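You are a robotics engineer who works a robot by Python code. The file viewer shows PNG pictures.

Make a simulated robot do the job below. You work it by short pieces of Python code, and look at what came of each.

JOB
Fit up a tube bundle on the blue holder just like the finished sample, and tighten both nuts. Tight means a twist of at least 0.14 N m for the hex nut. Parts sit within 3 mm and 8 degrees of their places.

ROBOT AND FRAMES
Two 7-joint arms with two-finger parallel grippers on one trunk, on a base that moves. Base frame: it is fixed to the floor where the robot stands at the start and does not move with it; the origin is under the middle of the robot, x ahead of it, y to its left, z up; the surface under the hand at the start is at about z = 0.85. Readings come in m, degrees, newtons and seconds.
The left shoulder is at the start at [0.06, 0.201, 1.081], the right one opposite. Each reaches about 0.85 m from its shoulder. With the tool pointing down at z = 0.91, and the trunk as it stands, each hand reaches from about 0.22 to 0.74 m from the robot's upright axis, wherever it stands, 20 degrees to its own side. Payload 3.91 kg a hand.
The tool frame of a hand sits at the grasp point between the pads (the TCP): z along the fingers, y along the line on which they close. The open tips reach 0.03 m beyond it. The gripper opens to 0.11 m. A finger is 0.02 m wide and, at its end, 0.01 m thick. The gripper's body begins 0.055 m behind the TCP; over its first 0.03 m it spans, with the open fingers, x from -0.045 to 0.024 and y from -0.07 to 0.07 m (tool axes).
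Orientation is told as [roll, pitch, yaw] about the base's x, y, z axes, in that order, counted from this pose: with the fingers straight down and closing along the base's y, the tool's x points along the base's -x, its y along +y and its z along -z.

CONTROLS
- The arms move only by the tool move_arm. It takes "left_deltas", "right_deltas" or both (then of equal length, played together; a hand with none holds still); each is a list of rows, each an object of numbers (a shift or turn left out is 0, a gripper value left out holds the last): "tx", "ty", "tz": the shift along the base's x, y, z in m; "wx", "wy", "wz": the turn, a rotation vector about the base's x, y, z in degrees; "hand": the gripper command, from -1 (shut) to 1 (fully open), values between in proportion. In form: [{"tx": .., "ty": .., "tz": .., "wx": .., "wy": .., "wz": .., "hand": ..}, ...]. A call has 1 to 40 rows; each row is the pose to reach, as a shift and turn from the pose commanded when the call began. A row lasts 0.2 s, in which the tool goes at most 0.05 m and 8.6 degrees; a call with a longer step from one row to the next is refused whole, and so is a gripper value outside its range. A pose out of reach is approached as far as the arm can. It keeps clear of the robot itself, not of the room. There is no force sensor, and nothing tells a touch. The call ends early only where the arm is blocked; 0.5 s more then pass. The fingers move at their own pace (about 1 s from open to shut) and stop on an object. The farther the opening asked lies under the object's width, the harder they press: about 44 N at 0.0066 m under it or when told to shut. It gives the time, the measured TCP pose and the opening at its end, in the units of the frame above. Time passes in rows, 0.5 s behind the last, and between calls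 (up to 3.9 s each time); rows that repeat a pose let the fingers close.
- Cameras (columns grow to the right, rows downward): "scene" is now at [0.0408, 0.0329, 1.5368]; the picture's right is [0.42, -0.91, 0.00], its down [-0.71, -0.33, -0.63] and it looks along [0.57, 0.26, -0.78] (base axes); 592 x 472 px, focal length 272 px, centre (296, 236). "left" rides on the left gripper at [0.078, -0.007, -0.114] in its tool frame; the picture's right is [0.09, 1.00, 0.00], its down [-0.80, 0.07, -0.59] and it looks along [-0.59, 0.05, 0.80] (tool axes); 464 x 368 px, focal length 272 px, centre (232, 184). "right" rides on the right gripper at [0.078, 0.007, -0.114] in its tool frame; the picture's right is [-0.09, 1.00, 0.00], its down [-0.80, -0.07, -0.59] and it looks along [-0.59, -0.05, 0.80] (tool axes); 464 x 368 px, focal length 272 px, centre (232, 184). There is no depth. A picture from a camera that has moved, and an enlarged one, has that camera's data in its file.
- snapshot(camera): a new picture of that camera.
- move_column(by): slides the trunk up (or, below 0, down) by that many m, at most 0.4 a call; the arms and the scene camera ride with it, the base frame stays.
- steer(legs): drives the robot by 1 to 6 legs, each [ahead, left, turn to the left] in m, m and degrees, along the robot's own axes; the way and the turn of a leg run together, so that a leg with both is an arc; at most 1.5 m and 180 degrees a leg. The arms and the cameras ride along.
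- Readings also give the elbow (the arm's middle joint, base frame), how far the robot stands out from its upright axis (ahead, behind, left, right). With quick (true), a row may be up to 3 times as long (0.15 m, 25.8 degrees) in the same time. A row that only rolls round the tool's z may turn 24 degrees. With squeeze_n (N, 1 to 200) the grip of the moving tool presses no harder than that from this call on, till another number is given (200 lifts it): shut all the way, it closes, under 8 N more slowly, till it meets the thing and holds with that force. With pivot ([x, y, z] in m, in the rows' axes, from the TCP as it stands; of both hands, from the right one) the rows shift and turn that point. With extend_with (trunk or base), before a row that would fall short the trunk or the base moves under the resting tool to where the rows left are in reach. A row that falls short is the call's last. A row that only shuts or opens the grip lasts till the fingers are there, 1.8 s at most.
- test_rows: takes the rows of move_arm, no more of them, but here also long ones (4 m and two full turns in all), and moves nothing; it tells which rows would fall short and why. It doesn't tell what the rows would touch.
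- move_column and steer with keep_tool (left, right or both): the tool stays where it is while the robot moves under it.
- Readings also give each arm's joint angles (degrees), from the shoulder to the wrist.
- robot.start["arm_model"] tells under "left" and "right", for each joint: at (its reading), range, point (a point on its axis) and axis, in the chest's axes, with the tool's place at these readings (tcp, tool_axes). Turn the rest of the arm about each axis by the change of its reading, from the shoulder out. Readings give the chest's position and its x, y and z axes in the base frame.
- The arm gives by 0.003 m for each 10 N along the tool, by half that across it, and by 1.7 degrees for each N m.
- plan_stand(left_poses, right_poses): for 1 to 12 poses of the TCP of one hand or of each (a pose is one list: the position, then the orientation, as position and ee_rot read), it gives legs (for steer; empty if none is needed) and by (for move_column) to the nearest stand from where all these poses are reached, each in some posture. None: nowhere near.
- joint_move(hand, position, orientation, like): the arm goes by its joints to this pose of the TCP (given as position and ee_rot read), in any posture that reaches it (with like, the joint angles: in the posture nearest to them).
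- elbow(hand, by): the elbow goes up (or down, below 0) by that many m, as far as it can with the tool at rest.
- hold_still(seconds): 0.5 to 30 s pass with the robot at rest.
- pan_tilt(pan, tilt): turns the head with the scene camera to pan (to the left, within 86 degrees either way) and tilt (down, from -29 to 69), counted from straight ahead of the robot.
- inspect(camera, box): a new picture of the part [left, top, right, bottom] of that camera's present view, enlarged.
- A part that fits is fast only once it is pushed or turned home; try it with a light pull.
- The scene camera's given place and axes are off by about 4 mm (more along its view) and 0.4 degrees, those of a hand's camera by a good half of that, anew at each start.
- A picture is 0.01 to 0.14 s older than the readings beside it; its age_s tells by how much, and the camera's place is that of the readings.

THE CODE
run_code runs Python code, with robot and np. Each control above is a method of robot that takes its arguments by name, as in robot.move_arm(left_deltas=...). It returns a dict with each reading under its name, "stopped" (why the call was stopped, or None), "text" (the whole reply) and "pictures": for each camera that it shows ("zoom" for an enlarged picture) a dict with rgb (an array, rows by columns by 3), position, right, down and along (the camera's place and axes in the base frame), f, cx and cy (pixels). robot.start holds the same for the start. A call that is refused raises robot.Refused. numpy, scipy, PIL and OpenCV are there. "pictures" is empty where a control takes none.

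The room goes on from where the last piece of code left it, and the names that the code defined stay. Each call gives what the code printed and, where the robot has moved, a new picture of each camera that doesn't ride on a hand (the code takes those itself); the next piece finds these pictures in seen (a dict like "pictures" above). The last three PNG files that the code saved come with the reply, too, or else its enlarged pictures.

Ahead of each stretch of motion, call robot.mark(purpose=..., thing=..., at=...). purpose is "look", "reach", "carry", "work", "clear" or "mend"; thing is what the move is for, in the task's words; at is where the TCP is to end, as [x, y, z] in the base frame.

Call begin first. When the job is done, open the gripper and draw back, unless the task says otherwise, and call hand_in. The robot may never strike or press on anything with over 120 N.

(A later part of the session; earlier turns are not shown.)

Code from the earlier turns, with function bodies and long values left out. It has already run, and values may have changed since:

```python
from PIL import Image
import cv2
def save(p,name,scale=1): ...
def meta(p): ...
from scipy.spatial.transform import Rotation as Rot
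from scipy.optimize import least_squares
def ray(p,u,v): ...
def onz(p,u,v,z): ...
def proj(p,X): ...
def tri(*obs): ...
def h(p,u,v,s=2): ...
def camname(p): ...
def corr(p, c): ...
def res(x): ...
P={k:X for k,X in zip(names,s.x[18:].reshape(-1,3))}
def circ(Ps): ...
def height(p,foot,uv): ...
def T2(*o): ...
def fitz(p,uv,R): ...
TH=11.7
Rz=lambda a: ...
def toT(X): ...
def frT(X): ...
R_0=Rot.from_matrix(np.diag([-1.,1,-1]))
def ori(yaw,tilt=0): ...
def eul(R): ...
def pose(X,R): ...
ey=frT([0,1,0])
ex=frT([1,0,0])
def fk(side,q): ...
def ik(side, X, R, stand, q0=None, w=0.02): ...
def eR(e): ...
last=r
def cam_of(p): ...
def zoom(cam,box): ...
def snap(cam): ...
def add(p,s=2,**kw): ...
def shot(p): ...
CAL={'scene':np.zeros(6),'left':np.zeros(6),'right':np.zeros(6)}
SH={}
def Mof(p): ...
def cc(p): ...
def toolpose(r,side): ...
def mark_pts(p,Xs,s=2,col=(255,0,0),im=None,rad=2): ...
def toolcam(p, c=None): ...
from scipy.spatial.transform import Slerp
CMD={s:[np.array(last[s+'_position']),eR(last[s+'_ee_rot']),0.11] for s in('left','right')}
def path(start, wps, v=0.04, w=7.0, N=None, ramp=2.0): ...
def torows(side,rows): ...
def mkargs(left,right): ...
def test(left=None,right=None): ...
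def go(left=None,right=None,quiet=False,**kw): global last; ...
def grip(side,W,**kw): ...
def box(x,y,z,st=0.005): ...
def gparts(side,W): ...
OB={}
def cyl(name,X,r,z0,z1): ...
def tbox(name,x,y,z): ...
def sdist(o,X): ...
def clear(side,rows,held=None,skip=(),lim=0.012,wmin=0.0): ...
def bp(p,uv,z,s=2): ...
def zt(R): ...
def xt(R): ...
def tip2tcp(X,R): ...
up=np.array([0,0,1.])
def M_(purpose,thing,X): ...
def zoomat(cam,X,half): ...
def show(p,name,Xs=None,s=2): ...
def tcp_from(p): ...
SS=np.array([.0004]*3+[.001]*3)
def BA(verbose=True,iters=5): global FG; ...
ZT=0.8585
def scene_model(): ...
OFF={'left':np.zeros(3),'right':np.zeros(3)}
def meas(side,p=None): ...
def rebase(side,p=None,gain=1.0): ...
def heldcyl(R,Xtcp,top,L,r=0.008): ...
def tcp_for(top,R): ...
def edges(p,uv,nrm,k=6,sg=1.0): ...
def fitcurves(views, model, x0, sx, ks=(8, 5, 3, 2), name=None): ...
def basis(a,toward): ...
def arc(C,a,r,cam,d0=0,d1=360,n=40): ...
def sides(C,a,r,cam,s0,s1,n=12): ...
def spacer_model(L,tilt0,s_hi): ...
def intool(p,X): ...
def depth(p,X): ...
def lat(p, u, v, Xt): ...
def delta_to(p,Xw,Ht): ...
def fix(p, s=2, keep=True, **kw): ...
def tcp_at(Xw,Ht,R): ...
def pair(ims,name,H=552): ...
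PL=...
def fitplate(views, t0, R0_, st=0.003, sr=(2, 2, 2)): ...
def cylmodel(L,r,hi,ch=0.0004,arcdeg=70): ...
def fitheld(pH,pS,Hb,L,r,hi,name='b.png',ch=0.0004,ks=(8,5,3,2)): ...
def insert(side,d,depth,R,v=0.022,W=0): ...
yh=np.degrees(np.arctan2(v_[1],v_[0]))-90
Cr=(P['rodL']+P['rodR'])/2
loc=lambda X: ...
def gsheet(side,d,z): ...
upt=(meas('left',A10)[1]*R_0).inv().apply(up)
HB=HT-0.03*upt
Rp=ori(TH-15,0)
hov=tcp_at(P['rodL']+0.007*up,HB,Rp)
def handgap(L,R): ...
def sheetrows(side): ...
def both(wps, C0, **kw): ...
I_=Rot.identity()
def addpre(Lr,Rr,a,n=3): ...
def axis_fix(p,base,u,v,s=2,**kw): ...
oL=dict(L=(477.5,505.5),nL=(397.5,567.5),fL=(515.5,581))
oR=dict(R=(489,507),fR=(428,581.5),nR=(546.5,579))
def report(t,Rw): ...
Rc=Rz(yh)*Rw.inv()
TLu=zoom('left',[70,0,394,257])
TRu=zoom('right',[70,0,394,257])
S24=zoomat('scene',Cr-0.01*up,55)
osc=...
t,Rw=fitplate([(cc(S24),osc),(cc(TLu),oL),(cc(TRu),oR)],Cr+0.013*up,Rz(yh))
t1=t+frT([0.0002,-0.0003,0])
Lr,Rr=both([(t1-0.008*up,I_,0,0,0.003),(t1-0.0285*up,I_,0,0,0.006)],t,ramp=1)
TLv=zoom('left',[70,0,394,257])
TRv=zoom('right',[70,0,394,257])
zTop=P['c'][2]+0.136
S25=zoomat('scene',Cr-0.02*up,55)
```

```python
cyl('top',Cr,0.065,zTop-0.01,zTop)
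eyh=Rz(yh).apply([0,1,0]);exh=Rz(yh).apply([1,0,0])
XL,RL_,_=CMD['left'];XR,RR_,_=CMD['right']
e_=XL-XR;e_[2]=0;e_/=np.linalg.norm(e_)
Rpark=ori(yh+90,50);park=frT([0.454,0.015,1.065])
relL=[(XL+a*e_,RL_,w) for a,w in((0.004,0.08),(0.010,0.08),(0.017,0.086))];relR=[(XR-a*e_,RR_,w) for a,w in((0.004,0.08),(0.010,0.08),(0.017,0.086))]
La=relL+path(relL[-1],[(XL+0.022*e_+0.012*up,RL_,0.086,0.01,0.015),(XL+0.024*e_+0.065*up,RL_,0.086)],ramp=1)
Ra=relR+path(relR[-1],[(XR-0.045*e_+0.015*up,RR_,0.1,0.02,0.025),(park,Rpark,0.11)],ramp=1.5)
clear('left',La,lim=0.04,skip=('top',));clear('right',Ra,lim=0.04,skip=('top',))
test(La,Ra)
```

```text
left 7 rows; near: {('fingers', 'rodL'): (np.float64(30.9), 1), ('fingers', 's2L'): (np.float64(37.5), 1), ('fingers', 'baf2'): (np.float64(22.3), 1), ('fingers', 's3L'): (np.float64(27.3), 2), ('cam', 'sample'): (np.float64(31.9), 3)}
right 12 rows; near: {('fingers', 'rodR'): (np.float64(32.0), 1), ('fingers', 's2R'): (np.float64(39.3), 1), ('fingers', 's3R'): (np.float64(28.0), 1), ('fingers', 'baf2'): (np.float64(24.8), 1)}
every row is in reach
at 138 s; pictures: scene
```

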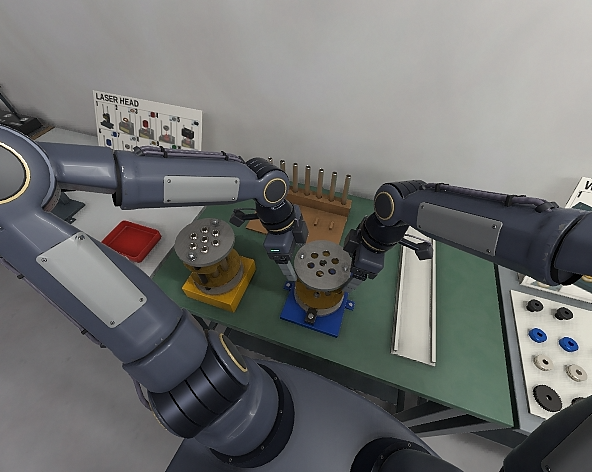

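```python
M_('clear','top tube sheet',La[-1][0]);go(La,Ra)
Rt=ori(TH,15)
def gtube(i,dep=0.009): return tip2tcp(P['t%d'%i]-dep*up,Rt)
Lb=path(CMD['left'],[(frT([0.66,0.28,1.11]),ori(TH-15,15),0.04,0.07),(gtube(6)+0.025*up-0.003*ex,Rt,0.028,0.02),(gtube(6),Rt,0.028,0,0.01)])
clear('left',Lb,lim=0.02)
M_('reach','tube',gtube(6));go(Lb)
A11=zoomat('left',P['t6']-0.03*up,120);show(A11,'a.png',[P['t%d'%i] for i in range(7)])
S26=zoomat('scene',Cr-0.02*up,55);show(S26,'b.png',[P['rodL'],P['rodR']]+[np.r_[Cr[:2],zTop]+Rz(yh).apply(list(PL[k])+[0]) for k in PL])
R26=zoomat('right',Cr-0.03*up,95);show(R26,'c.png',[P['rodL'],P['rodR']]+[np.r_[Cr[:2],zTop]+Rz(yh).apply(list(PL[k])+[0]) for k in PL])
```

```text
left t 141.2 pos [0.3674, 0.4107, 1.0891] err mm [-4.   2.1 -0.4] deg [ 0.05  0.31 -0.07] grip 0.0857 q [87.7, 11.5, 99.6, 114.5, -17.8, 66.1, -60.9]
right t 141.2 pos [0.4392, 0.1069, 1.0688] err mm [-2.3  0.1  3.8] deg [-0.14 -0.29  0.17] grip 0.1084 q [12.3, 17.4, 11.7, 110.4, 30.1, 61.4, -112.8]
left 18 rows; near: {('fingers', 't5'): (np.float64(9.4), 17), ('fingers', 't6'): (np.float64(5.4), 18)}
left t 145.3 pos [0.6966, 0.4049, 1.0278] err mm [-2.9  1.6 -0.4] deg [ 0.  -0.  -0.2] grip 0.0278 q [5.4, 56.8, 35.2, 52.0, -55.9, 73.4, 31.9]
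at 145 s; pictures: scene, a.png, b.png, c.png
```

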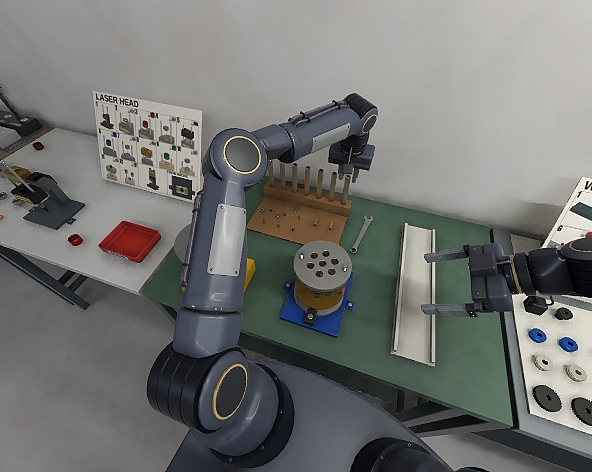

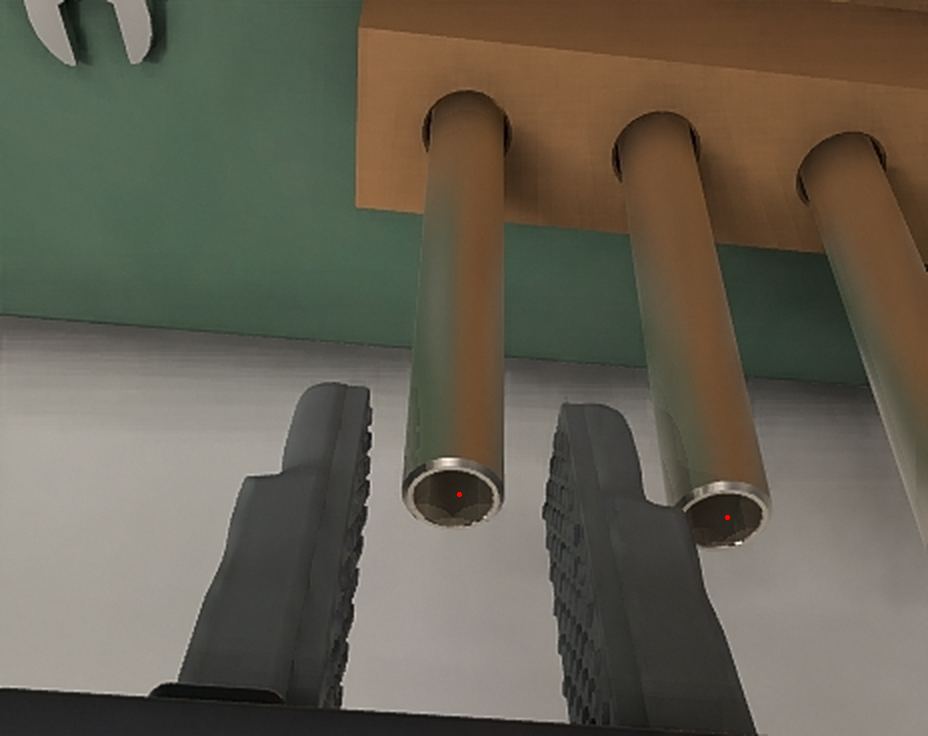

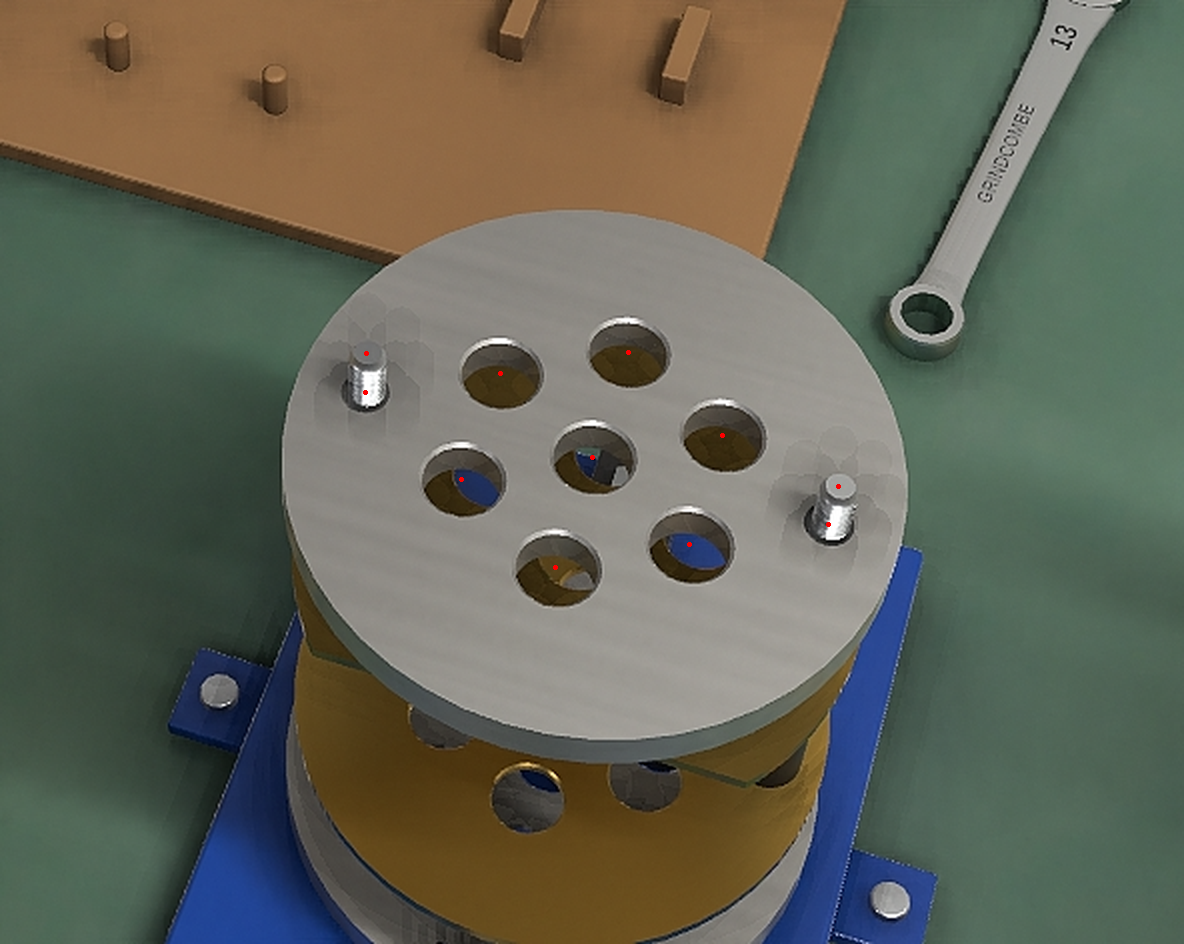

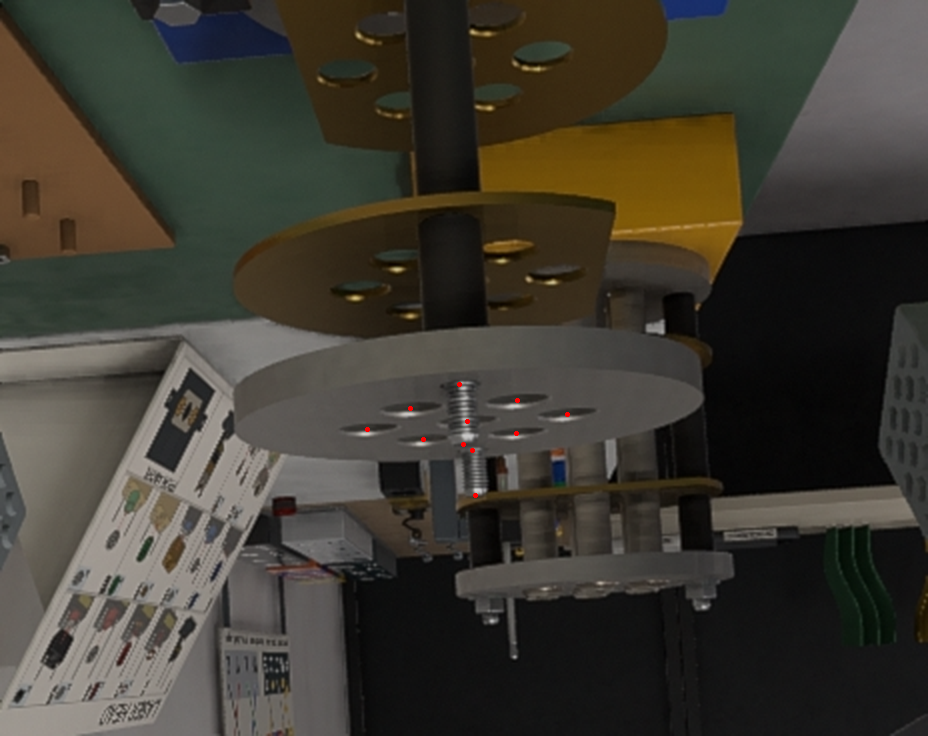

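```python
fix(S26,rodL=(367.5,353),rodR=(840,487),scrL=(219,690.5),scrR=(890,901),p1=(116.5,31),p2=(274.5,73.5))
osc=dict(c=(594,456.5),f=(628.5,351.5),n=(558.5,567.5),fL=(501.5,372.5),nL=(463,478.5),fR=(723.5,434.5),nR=(691,544.5))
W_=np.array([bp(S26,[uv],zTop)[0] for uv in osc.values()]);Q_=np.array([list(PL[k])+[0] for k in osc])
a_=W_-W_.mean(0);angT=np.degrees(np.arctan2((Q_[:,0]*a_[:,1]-Q_[:,1]*a_[:,0]).sum(),(Q_[:,:2]*a_[:,:2]).sum()));CT=W_.mean(0)
print(angT-yh,toT(CT-Cr)*1000)
for k in osc: P['h'+k]=CT+Rz(angT).apply(list(PL[k])+[0])
fix(A11,t6=(453,497),t5=(724,517));rebase('left',A11)
HT=intool(A11,P['t6']);print(HT,'target',(Rt*R_0).inv().apply(P['t6']-gtube(6)))
print([toT(x-P[k])*1000 for x,k in zip(bp(A11,[(467,131),(656.5,152),(841.5,172)],ZT+0.040),('t6','t5','t4'))])
print('OD',(504-403)/2*depth(A11,P['t6']-0.001*up)/A11['f'])
```

```text
fix [-0.14  0.24  0.22  0.41  0.03 -0.4 ] res 1.0
0.24344516252686788 [  0.3534   0.0757 -14.5861]
fix [ 0.9  -0.15  0.35 -0.08 -0.08  0.25] res 1.1
left settled err [-0.9  0.6 -0.4] deg [ 0.01 -0.14 -0.15] total [ 0.7 -3.7  1.3]
[-0.0031 -0.0007  0.0211] target [-0.0023  0.      0.0213]
[array([  -0.0139,   -0.1153, -109.7085]), array([   0.0834,   -0.1518, -109.6417]), array([   0.2027,   -0.2435, -109.6644])]
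OD 0.015485006008774125
at 145 s; pictures: none, as the robot has not moved
```

```python
def boxat(cam,X,half):
    p=snap(cam);u,v=proj(cc(p),X);H,W=p['rgb'].shape[:2];hh=half*H/W
    return [round(float(a)) for a in(u-half,v-hh,u+half,v+hh)]
BS=boxat('scene',Cr+0.0*up,52);BR=boxat('right',Cr+0.002*up,64)
SREF=zoom('scene',BS);RREF=zoom('right',BR)
show(RREF,'a.png',[P['rodL'],P['rodR']]+[P['h'+k] for k in osc])
LT=0.149
def grip_tube(i,p,hole,yaw):
    global HT,HB,Rp,hov,upt
    HT=intool(p,P['t%d'%i]);X0=CMD['left'][0]+HT[1]*0.8*ey;HT[1]=0
    upt=(meas('left',p)[1]*R_0).inv().apply(up);HB=HT-LT*upt;HB[1]=0
    OB.pop('t%d'%i,None)
    Rp=ori(TH+yaw,15);H=P['h'+hole];hov=tcp_at(H+0.007*up,HB,Rp)
    g=[(X0,Rt,0.022),(X0,Rt,0.0),(X0,Rt,0.0)]
    mid=0.45*X0+0.55*hov;mid[2]=hov[2]+0.028
    c=path((X0,Rt,0),[(X0+0.03*up,Rt,0,0,0.014),(X0+0.075*up,Rt,0,0.028,0.025),(mid,ori(TH+0.5*yaw,15),0,0.07),(hov+0.03*up,Rp,0,0.022,0.035),(hov,Rp,0,0,0.012)])
    held=heldcyl(Rt,X0,X0+(Rt*R_0).apply(HT),LT)
    clear('left',c,held,wmin=0.016,skip=('block','tray','table'))
    seat=hov-0.137*up;clear('left',[(hov,Rp,0.022),(seat,Rp,0.022)],None,lim=0.008)
    return g,c,seat
g,c,seat=grip_tube(6,A11,'f',-10)
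test(g+c)
```

```text
left 17 rows; near: {('held', 'top'): (np.float64(7.0), 17)}
left 2 rows; near: {('fingers', 'top'): (np.float64(7.1), 2)}
every row is in reach
at 145 s; pictures: scene, a.png
```

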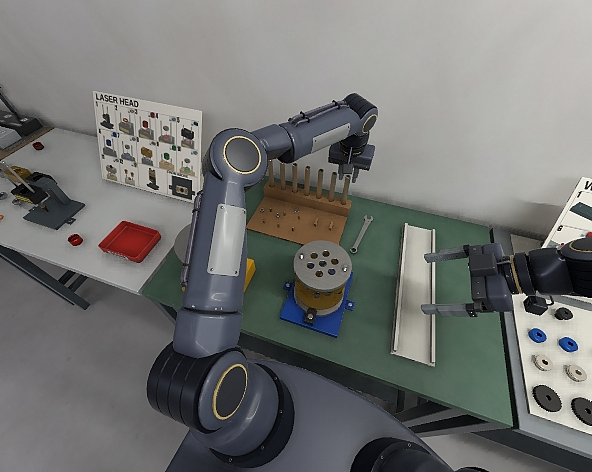

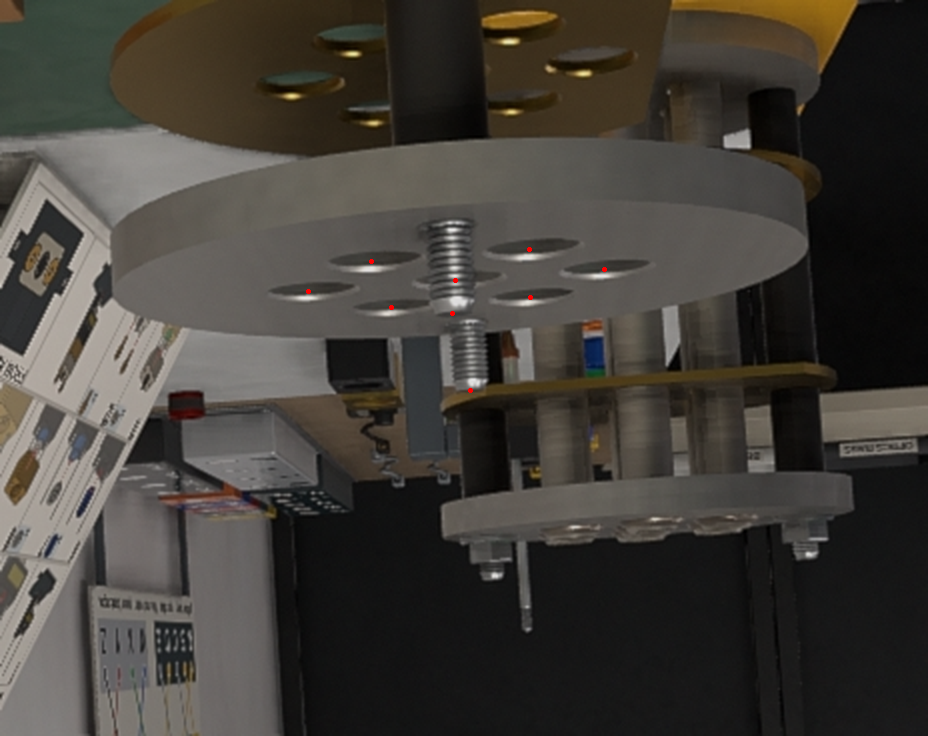

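```python
fix(RREF,keep=False,hf=(312.5,291.5),hn=(607.5,269),hfR=(375.5,261.5),hnR=(533.5,249),hnL=(533,297))
print(shot(SREF)==shot(S26))
REFC={'scene':(SREF,cc(SREF)),'right':(RREF,cc(RREF))}
def refix(p,patches):
    # place a new picture by matching still patches against the reference picture of the same box
    ref,cref=REFC[p['cam']];g=lambda q:cv2.cvtColor(q['rgb'].astype(np.uint8),cv2.COLOR_RGB2GRAY).astype(np.float32)
    A,B=g(ref),g(p);sh_=[]
    for X,hw,hh in patches:
        u,v=np.round(proj(cref,X)).astype(int);m=9
        if u-hw-m<0 or v-hh-m<0 or u+hw+m>A.shape[1] or v+hh+m>A.shape[0]: continue
        r=cv2.matchTemplate(B[v-hh-m:v+hh+m,u-hw-m:u+hw+m],A[v-hh:v+hh,u-hw:u+hw],cv2.TM_CCOEFF_NORMED)
        j,i=np.unravel_index(r.argmax(),r.shape)
        if r.max()<0.85 or not(0<i<2*m and 0<j<2*m): continue
        su=i-m+0.5*(r[j,i-1]-r[j,i+1])/(r[j,i-1]-2*r[j,i]+r[j,i+1]);sv=j-m+0.5*(r[j-1,i]-r[j+1,i])/(r[j-1,i]-2*r[j,i]+r[j+1,i])
        sh_.append((X,proj(cref,X)+[su,sv]))
    side=p['cam']
    def f(z): return np.r_[np.concatenate([(proj(corr(p,CAL[side]+z*SS),X)-uv)/0.4 for X,uv in sh_]),z]
    if sh_:
        r=least_squares(f,np.zeros(6));SH[shot(p)]=r.x*SS;print(side,'refix',len(sh_),(r.x*SS*1000).round(2),np.abs(r.fun[:-6]).max().round(1))
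    else: print(side,'refix failed')
PS=[(P['rodL']-0.006*up,18,22),(P['rodR']-0.006*up,18,22),(Cr-0.0195*up+0.0645*Rz(-50).apply(-exh),26,20),(Cr-0.0195*up+0.0645*Rz(35).apply(-exh),26,20),(P['scrL'],18,18)]
PR=[(P['rodR']-0.008*up,16,26),(CT+0.064*exh-0.005*up,16,24),(CT-0.064*exh-0.005*up,16,24)]
M_('reach','tube',g[0][0]);go(g)
M_('carry','tube',seat);go(c)
def tube_look(hole,name='a.png'):
    global TS,TR,TH_
    TS=zoom('scene',BS);TR=zoom('right',BR);refix(TS,PS);refix(TR,PR)
    TH_=zoomat('left',P['h'+hole]+0.01*up,60)
    T,R=meas('left',TH_);B=T+(R*R_0).apply(HB)
    x,sd,e=fitcurves([(TS,cc(TS)),(TR,cc(TR))],cylmodel(LT,0.0079,[0.04,0.035],0.001,60),np.r_[B,0,0],[.002,.002,.002,.7,.7],ks=(9,6,4,2),name=name)
    print('bottom-hole (T)',(toT(x[:3]-P['h'+hole])*1000).round(2),'hand model',(toT(B-P['h'+hole])*1000).round(2),'tilt',x[3:].round(2),'sd',(sd[:3]*1000).round(2),'e',round(e,2))
    return x
x=tube_look('f');show(TH_,'b.png',[P['h'+k] for k in osc],s=1)
```

```text
fix [-0.45  0.22 -0.74  0.01 -0.3   0.02] res 0.5
True
left t 146.5 pos [0.698, 0.4049, 1.0285] err mm [-0.7  1.6  0.7] deg [ 0.  -0.  -0.2] grip 0.015 q [5.5, 56.7, 35.2, 52.0, -55.9, 73.4, 31.8]
left t 150.2 pos [0.4143, 0.3374, 1.1877] err mm [-0.6  1.3 -0.3] deg [-0.29  0.09  0.02] grip 0.015 q [13.4, 5.4, 48.2, 100.0, -28.7, 76.0, 34.7]
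scene refix 5 [-0.16  0.09  0.42  0.04  0.03  0.11] 1.3
right refix 3 [-0.4   0.23 -0.6  -0.08 -0.36  0.09] 0.6
bottom-hole (T) [1.97 0.43 6.2 ] hand model [2.48 0.96 7.46] tilt [-0.92  0.47] sd [0.15 0.2  0.1 ] e 0.15
at 150 s; pictures: scene, a.png, b.png
```

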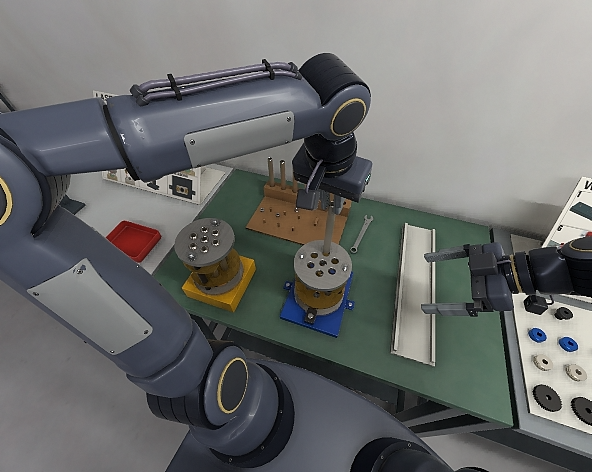

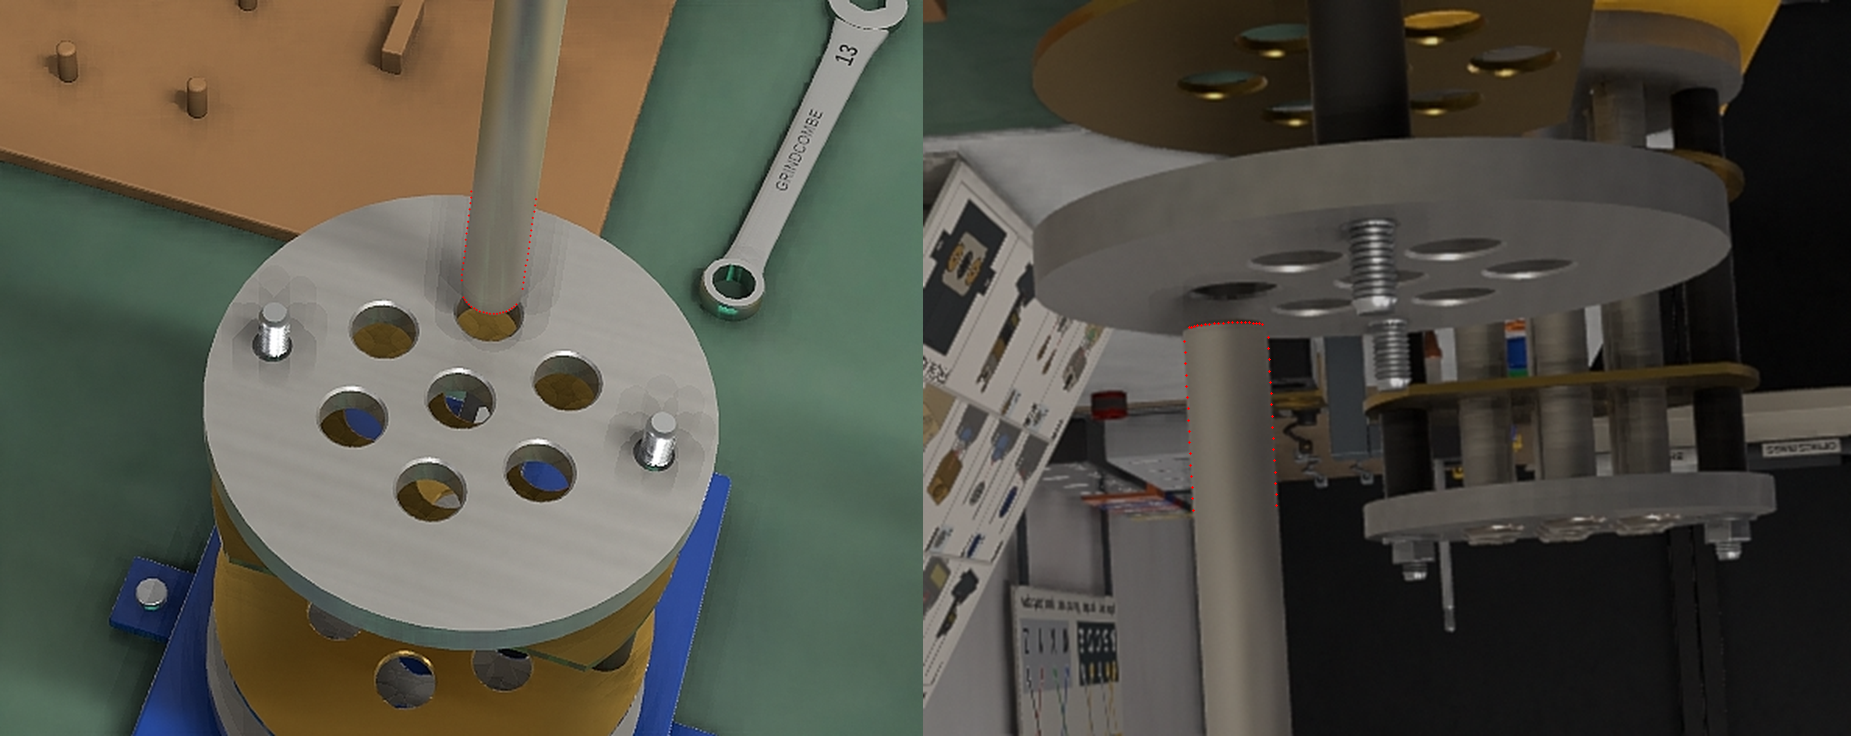

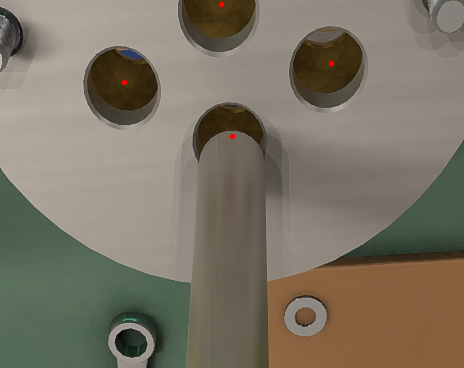

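```python
LT=0.150
def tube_insert(x,hole,depth,gain=0.75):
    rebase('left',TH_)
    d=P['h'+hole]-x[:3];d[:2]*=gain
    X0=CMD['left'][0];dxy=np.r_[d[:2],0];at=lambda z:X0+dxy+(d[2]-z)*up
    rows=path(CMD['left'],[(at(-0.003),Rp,0,0,0.003),(at(0.007),Rp,0,0,0.005),(at(0.045),Rp,0,0,0.014),(at(depth-0.006),Rp,0,0,0.02),(at(depth),Rp,0,0,0.008)],ramp=1)
    go(rows)
def side_look(name='a.png'):
    a=zoom('right',[BR[0]-20,BR[1]-75,BR[2]+20,BR[3]-10]);b=zoom('scene',BS);pair([a,b],name,472)
tube_insert(x,'f',0.1355);side_look()
```

```text
left settled err [2.  1.8 0.5] deg [-0.13 -0.08  0.  ] total [ 2.7 -1.8  1.8]
left t 152.9 pos [0.4121, 0.3377, 1.0477] err mm [-3.4  0.4  1. ] deg [-0.39 -0.01 -0.3 ] grip 0.015 q [15.6, 14.2, 44.5, 119.6, -42.8, 53.2, 48.0]
at 153 s; pictures: scene, a.png
```

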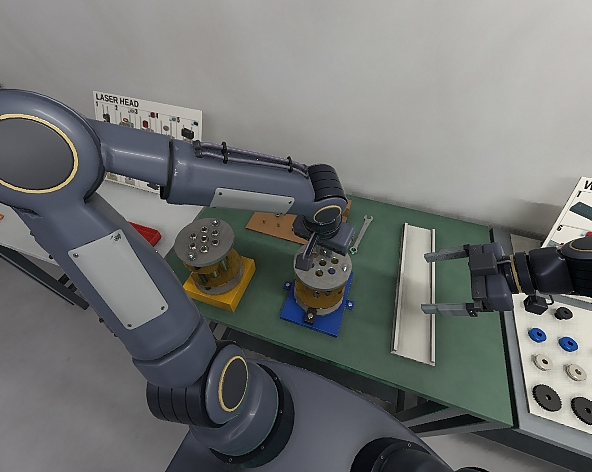

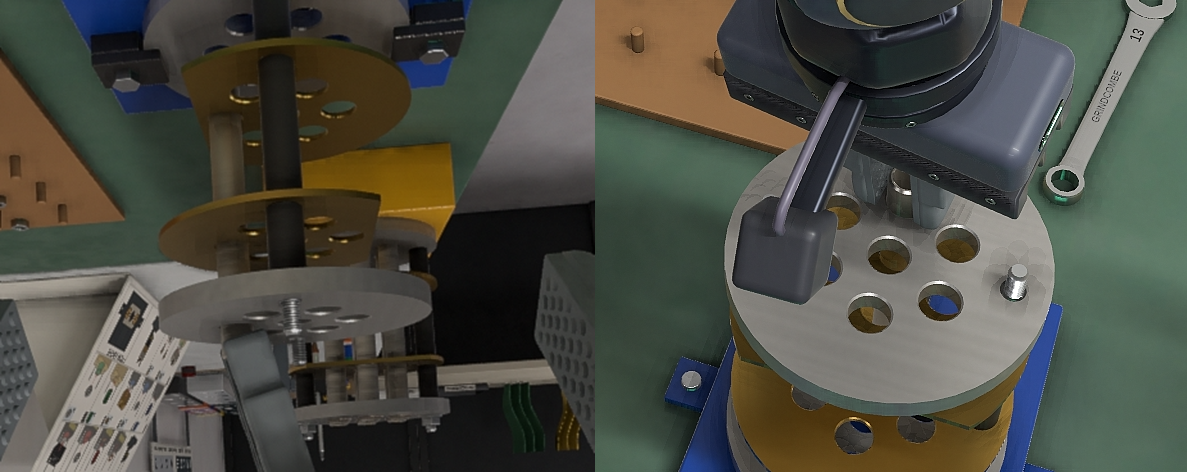

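```python
def setoff(side,o):
    o=np.array(o)/1000;CMD[side][0]=CMD[side][0]+o-OFF[side];OFF[side]=o
def tube_release(lift=0.028):
    setoff('left',[0,-2,1.6]);X0=CMD['left'][0]
    La=[(X0,Rp,0.0225),(X0,Rp,0.0225)]+path((X0,Rp,0.0225),[(X0+lift*up,Rp,0.024)],v=0.02)
    M_('clear','tube',La[-1][0]);go(La,quiet=True)
def tube_reach(i):
    global At
    G=gtube(i);X0=CMD['left'][0];mid=0.4*X0+0.6*G;mid[2]=1.085
    Lb=path(CMD['left'],[(mid,Slerp([0,1],Rot.concatenate([CMD['left'][1],Rt]))(0.7),0.028,0.08),(G+0.028*up-0.003*ex,Rt,0.028,0.022),(G,Rt,0.028,0,0.01)])
    clear('left',Lb,lim=0.012)
    M_('reach','tube',G);go(Lb)
    At=zoomat('left',P['t%d'%i]-0.01*up,60)
tube_release();tube_reach(5)
show(At,'b.png',[P['t5'],P['t4']],s=1);side_look()
```

```text
left 13 rows; near: {('fingers', 't5'): (np.float64(5.4), 13), ('fingers', 't4'): (np.float64(9.5), 12)}
left t 157.4 pos [0.691, 0.4438, 1.0281] err mm [-0.7 -0.8 -0. ] deg [-0.28 -0.06  0.02] grip 0.0278 q [9.0, 54.3, 33.4, 53.5, -53.1, 71.7, 27.8]
at 157 s; pictures: scene, b.png, a.png
```

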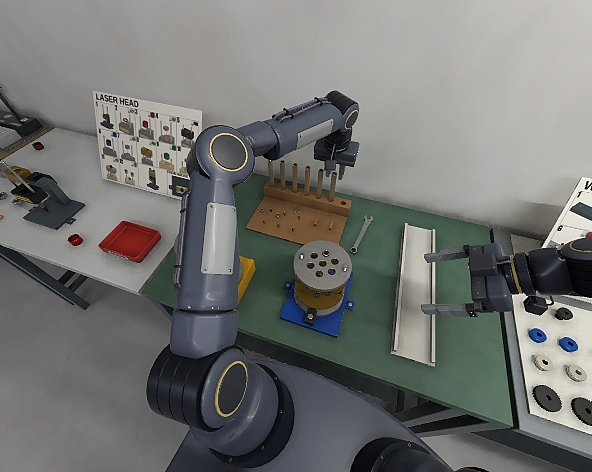

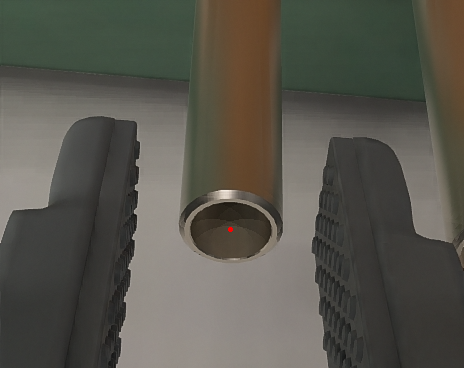

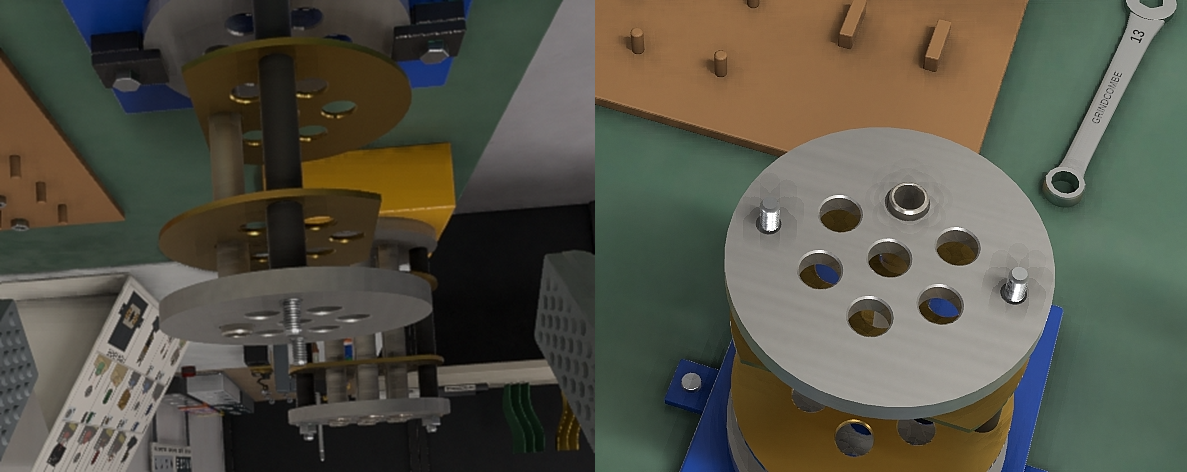

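```python
def tube_carry(i,uv,hole,yaw):
    global x
    fix(At,s=1,**{'t%d'%i:uv});rebase('left',At)
    g,c,seat=grip_tube(i,At,hole,yaw);print(HT)
    M_('reach','tube',g[0][0]);go(g,quiet=True);print('grip',last['left_grip_width'])
    # the carry is aimed with the arm's mean offset, not with this one reading
    e=np.array([0,-2,1.6])/1000-OFF['left'];setoff('left',[0,-2,1.6])
    n=len(c);c=[(X+e*max(0,1-max(0,j-4)/6),R,W) for j,(X,R,W) in enumerate(c)]
    M_('carry','tube',seat);go(c)
    x=tube_look(hole)
def tube_look(hole,name='a.png'):
    global TS,TR,TH_
    TS=zoom('scene',BS);TR=zoom('right',BR);refix(TS,PS);refix(TR,PR)
    TH_=snap('left')
    T,R=meas('left',TH_);B=T+(R*R_0).apply(HB)
    x,sd,e=fitcurves([(TS,cc(TS)),(TR,cc(TR))],cylmodel(LT,0.0079,[0.065,0.06],0.001,60),np.r_[B,0,0],[.002,.002,.002,.7,.7],ks=(9,6,4,2),name=name)
    Image.open(name).resize((1200,477),Image.LANCZOS).save(name)
    print('bottom-hole (T)',(toT(x[:3]-P['h'+hole])*1000).round(2),'hand model',(toT(B-P['h'+hole])*1000).round(2),'tilt',x[3:].round(2),'sd',(sd[:3]*1000).round(2),'e',round(e,2))
    return x
cyl('hf',P['hf'],0.008,1.0,zTop+0.0025)
tube_carry(5,(230.5,229.5),'n',-10)
```

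```text
fix [ 0.03  0.06 -0.42  0.    0.02  0.  ] res 0.0
left settled err [-0.3 -0.5 -0.5] deg [-0.07 -0.03  0.08] total [-0.3 -2.5  1.1]
left 19 rows; near: {('held', 'top'): (np.float64(7.0), 19)}
left 2 rows; near: {('fingers', 'top'): (np.float64(7.9), 2)}
[-0.0029  0.      0.0209]
grip 0.0149
left t 163.4 pos [0.3604, 0.3244, 1.1885] err mm [ 0.3 -0.1 -0.3] deg [-0.09 -0.1   0.17] grip 0.0149 q [9.3, -4.5, 45.2, 107.6, -21.6, 74.9, 34.8]
scene refix 5 [ 0.28  0.16 -0.04  0.34 -0.47 -0.79] 2.2
right refix 3 [-0.55  0.2  -0.39  0.01 -0.04 -0.15] 0.4
bottom-hole (T) [ 1.94 -1.67  6.35] hand model [ 1.64 -1.58  5.8 ] tilt [-0.31  0.07] sd [0.15 0.16 0.1 ] e 0.18
at 163 s; pictures: scene, a.png
```

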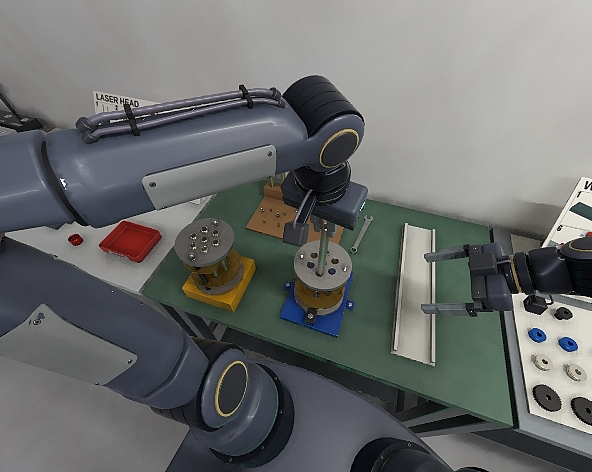

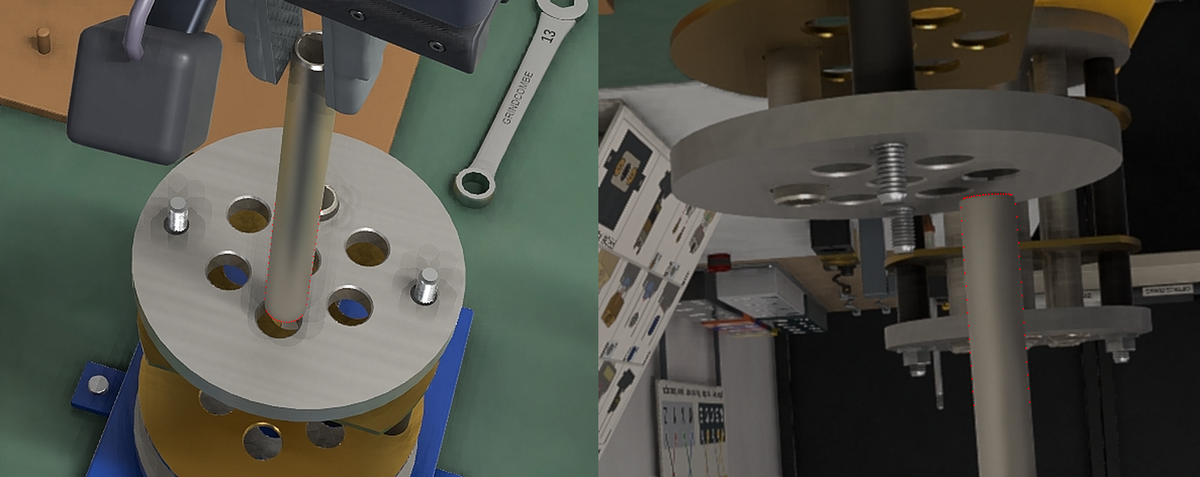

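```python
tube_insert(x,'n',0.134,0.8);side_look()
```

```text
left settled err [ 1.2 -1.  -1.2] deg [-0.09 -0.23  0.13] total [ 1.2 -3.   0.4]
left t 166.2 pos [0.3564, 0.3254, 1.0476] err mm [-3.1  0.8  0.3] deg [-0.18 -0.31  0.05] grip 0.0149 q [10.0, 4.5, 42.2, 128.7, -36.1, 50.1, 49.3]
at 166 s; pictures: scene, a.png
```

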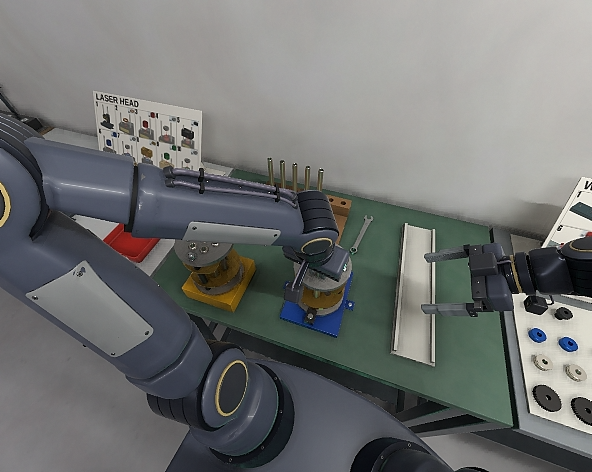

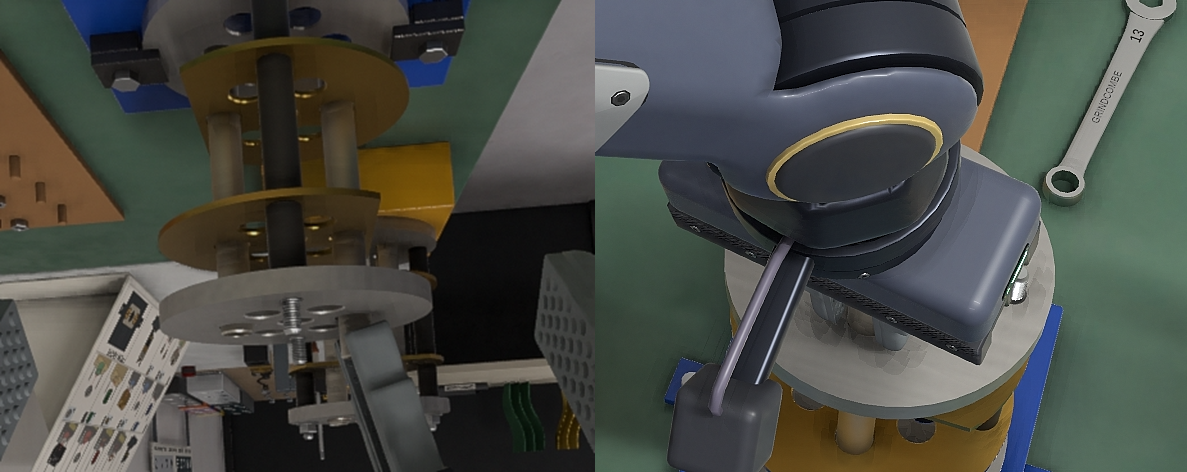

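```python
cyl('hn',P['hn'],0.008,1.0,zTop+0.0025)
tube_release();tube_reach(4)
show(At,'b.png',[P['t4'],P['t3']],s=1);side_look()
```

```text
left 14 rows; near: {('fingers', 't4'): (np.float64(5.4), 14), ('fingers', 't3'): (np.float64(9.3), 14)}
left t 171.2 pos [0.6828, 0.4866, 1.026] err mm [-1.   0.7 -2.1] deg [ 0.17  0.14 -0.15] grip 0.0271 q [12.3, 52.0, 31.3, 54.0, -50.1, 70.6, 22.6]
at 171 s; pictures: scene, b.png, a.png
```

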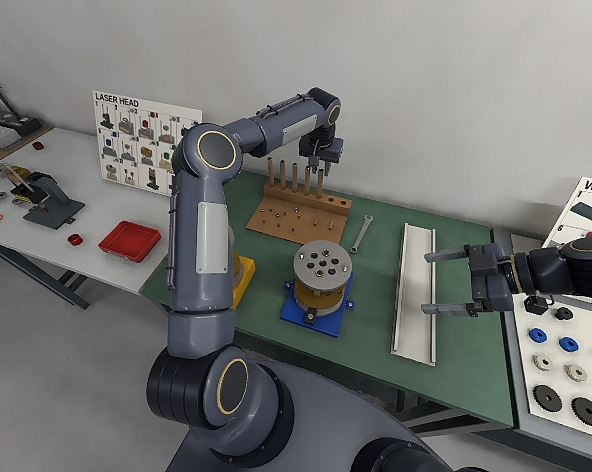

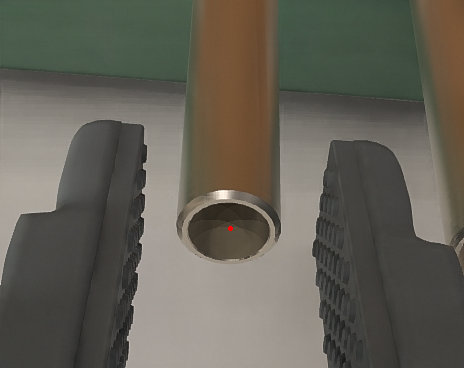

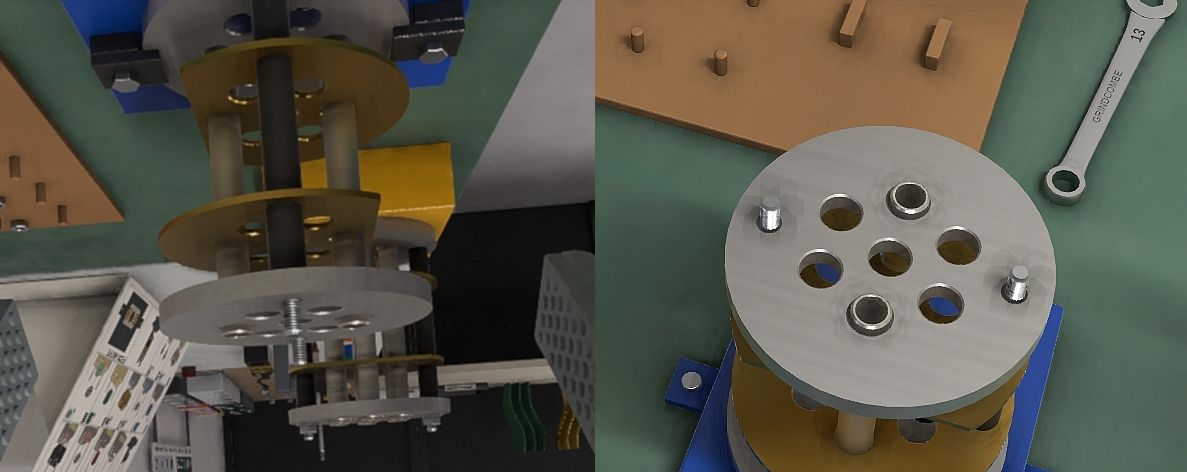

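```python
BIAS=frT([-0.0014,0.0003,0.0005])
def tube_carry(i,uv,hole,yaw):
    global x
    fix(At,s=1,**{'t%d'%i:uv});rebase('left',At)
    g,c,seat=grip_tube(i,At,hole,yaw);print(HT)
    M_('reach','tube',g[0][0]);go(g,quiet=True);print('grip',last['left_grip_width'])
    e=np.array([0,-2,1.6])/1000-OFF['left'];setoff('left',[0,-2,1.6])
    c=[(X+e*max(0,1-max(0,j-4)/6)+BIAS*min(1,max(0,j-4)/6),R,W) for j,(X,R,W) in enumerate(c)]
    M_('carry','tube',seat);go(c)
    x=tube_look(hole)
tube_carry(4,(228.5,230.5),'fL',-22)
```

```text
fix [ 0.35 -0.23  0.41 -0.11 -0.   -0.  ] res 0.1
left settled err [-0.1  0.4 -0.5] deg [ 0.34  0.03 -0.3 ] total [-0.1 -1.6  1.1]
left 18 rows; near: {('held', 'top'): (np.float64(7.0), 18)}
left 2 rows; near: {('fingers', 'rodL'): (np.float64(6.7), 2), ('fingers', 'top'): (np.float64(7.9), 2)}
[-0.0025  0.      0.0209]
grip 0.0149
left t 176.8 pos [0.3945, 0.3583, 1.1907] err mm [-0.8 -0.2  1.3] deg [-0.11 -0.08  0.27] grip 0.0149 q [17.2, -2.3, 43.9, 102.9, -19.6, 73.2, 13.1]
scene refix 5 [ 0.3  -0.1   0.18  0.01 -0.58 -0.83] 1.9
right refix 3 [-0.51  0.19 -0.41 -0.33 -0.37  0.47] 1.0
bottom-hole (T) [ 0.43 -0.13  8.31] hand model [-1.39 -1.66  9.51] tilt [ 0.05 -0.09] sd [0.14 0.16 0.12] e 0.13
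at 177 s; pictures: scene, a.png
```

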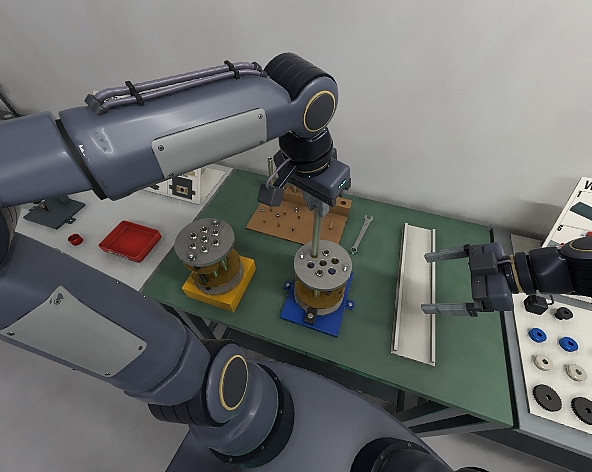

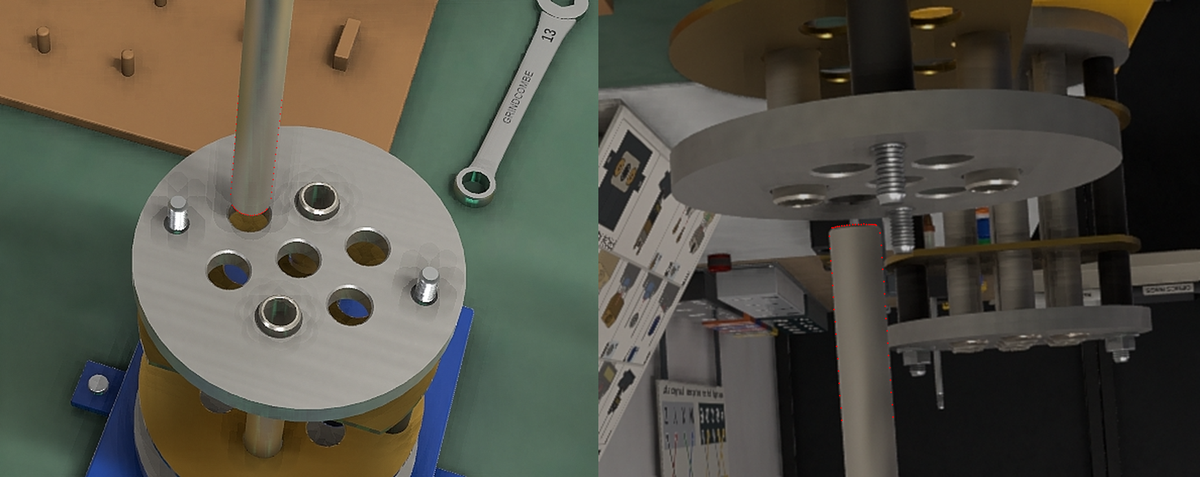

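```python
tube_insert(x,'fL',0.134,0.7);side_look()
```

```text
left settled err [-0.1 -1.6  2. ] deg [-0.13 -0.18  0.28] total [-0.1 -3.6  3.6]
left t 179.8 pos [0.394, 0.3578, 1.0473] err mm [-0.9  0.8 -1.7] deg [ 0.   0.  -0.2] grip 0.0149 q [22.1, 7.6, 44.3, 122.9, -34.4, 48.6, 25.2]
at 180 s; pictures: scene, a.png
```

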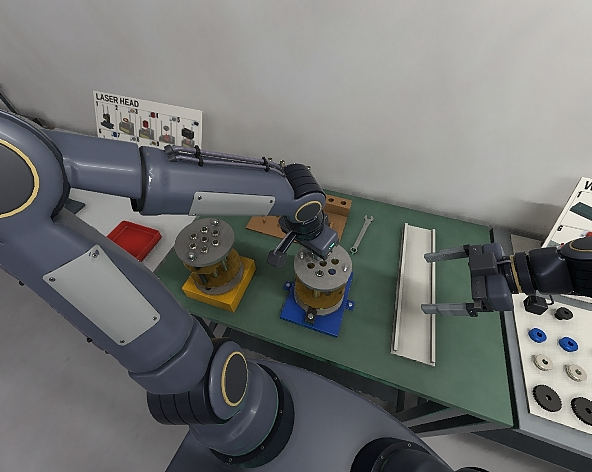

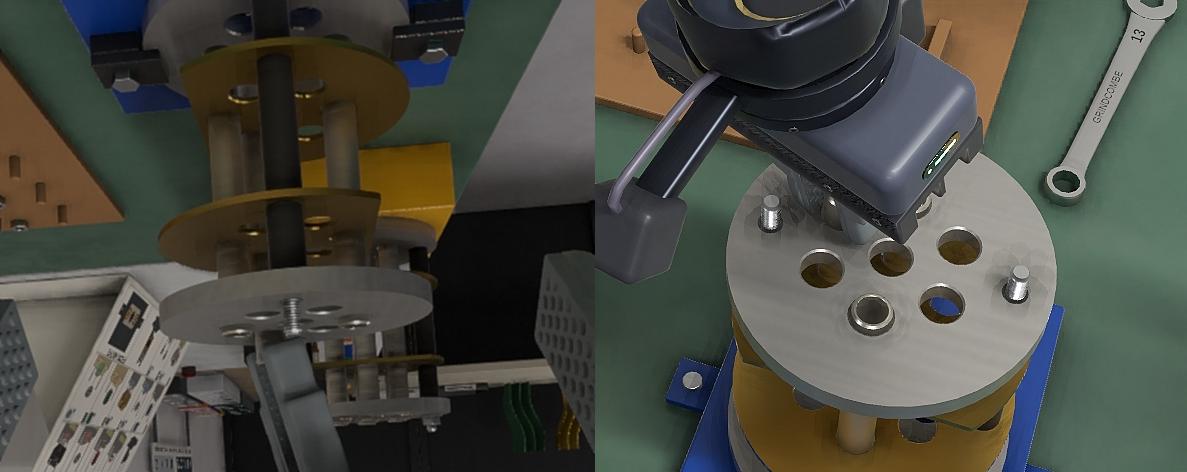

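```python
cyl('hfL',P['hfL'],0.008,1.0,zTop+0.0025)
tube_release();tube_reach(3)
im=mark_pts(cc(At),[P['t3']],1);pair([im,zoom('scene',BS)],'a.png',368)
```

```text
left 13 rows; near: {('fingers', 't3'): (np.float64(5.4), 13), ('fingers', 't2'): (np.float64(9.4), 13)}
left t 184.6 pos [0.6754, 0.5271, 1.0291] err mm [-0.3  0.1  0.9] deg [ 0.3  -0.04  0.08] grip 0.0278 q [15.3, 50.3, 28.9, 53.5, -46.8, 69.6, 17.5]
at 185 s; pictures: scene, a.png
```

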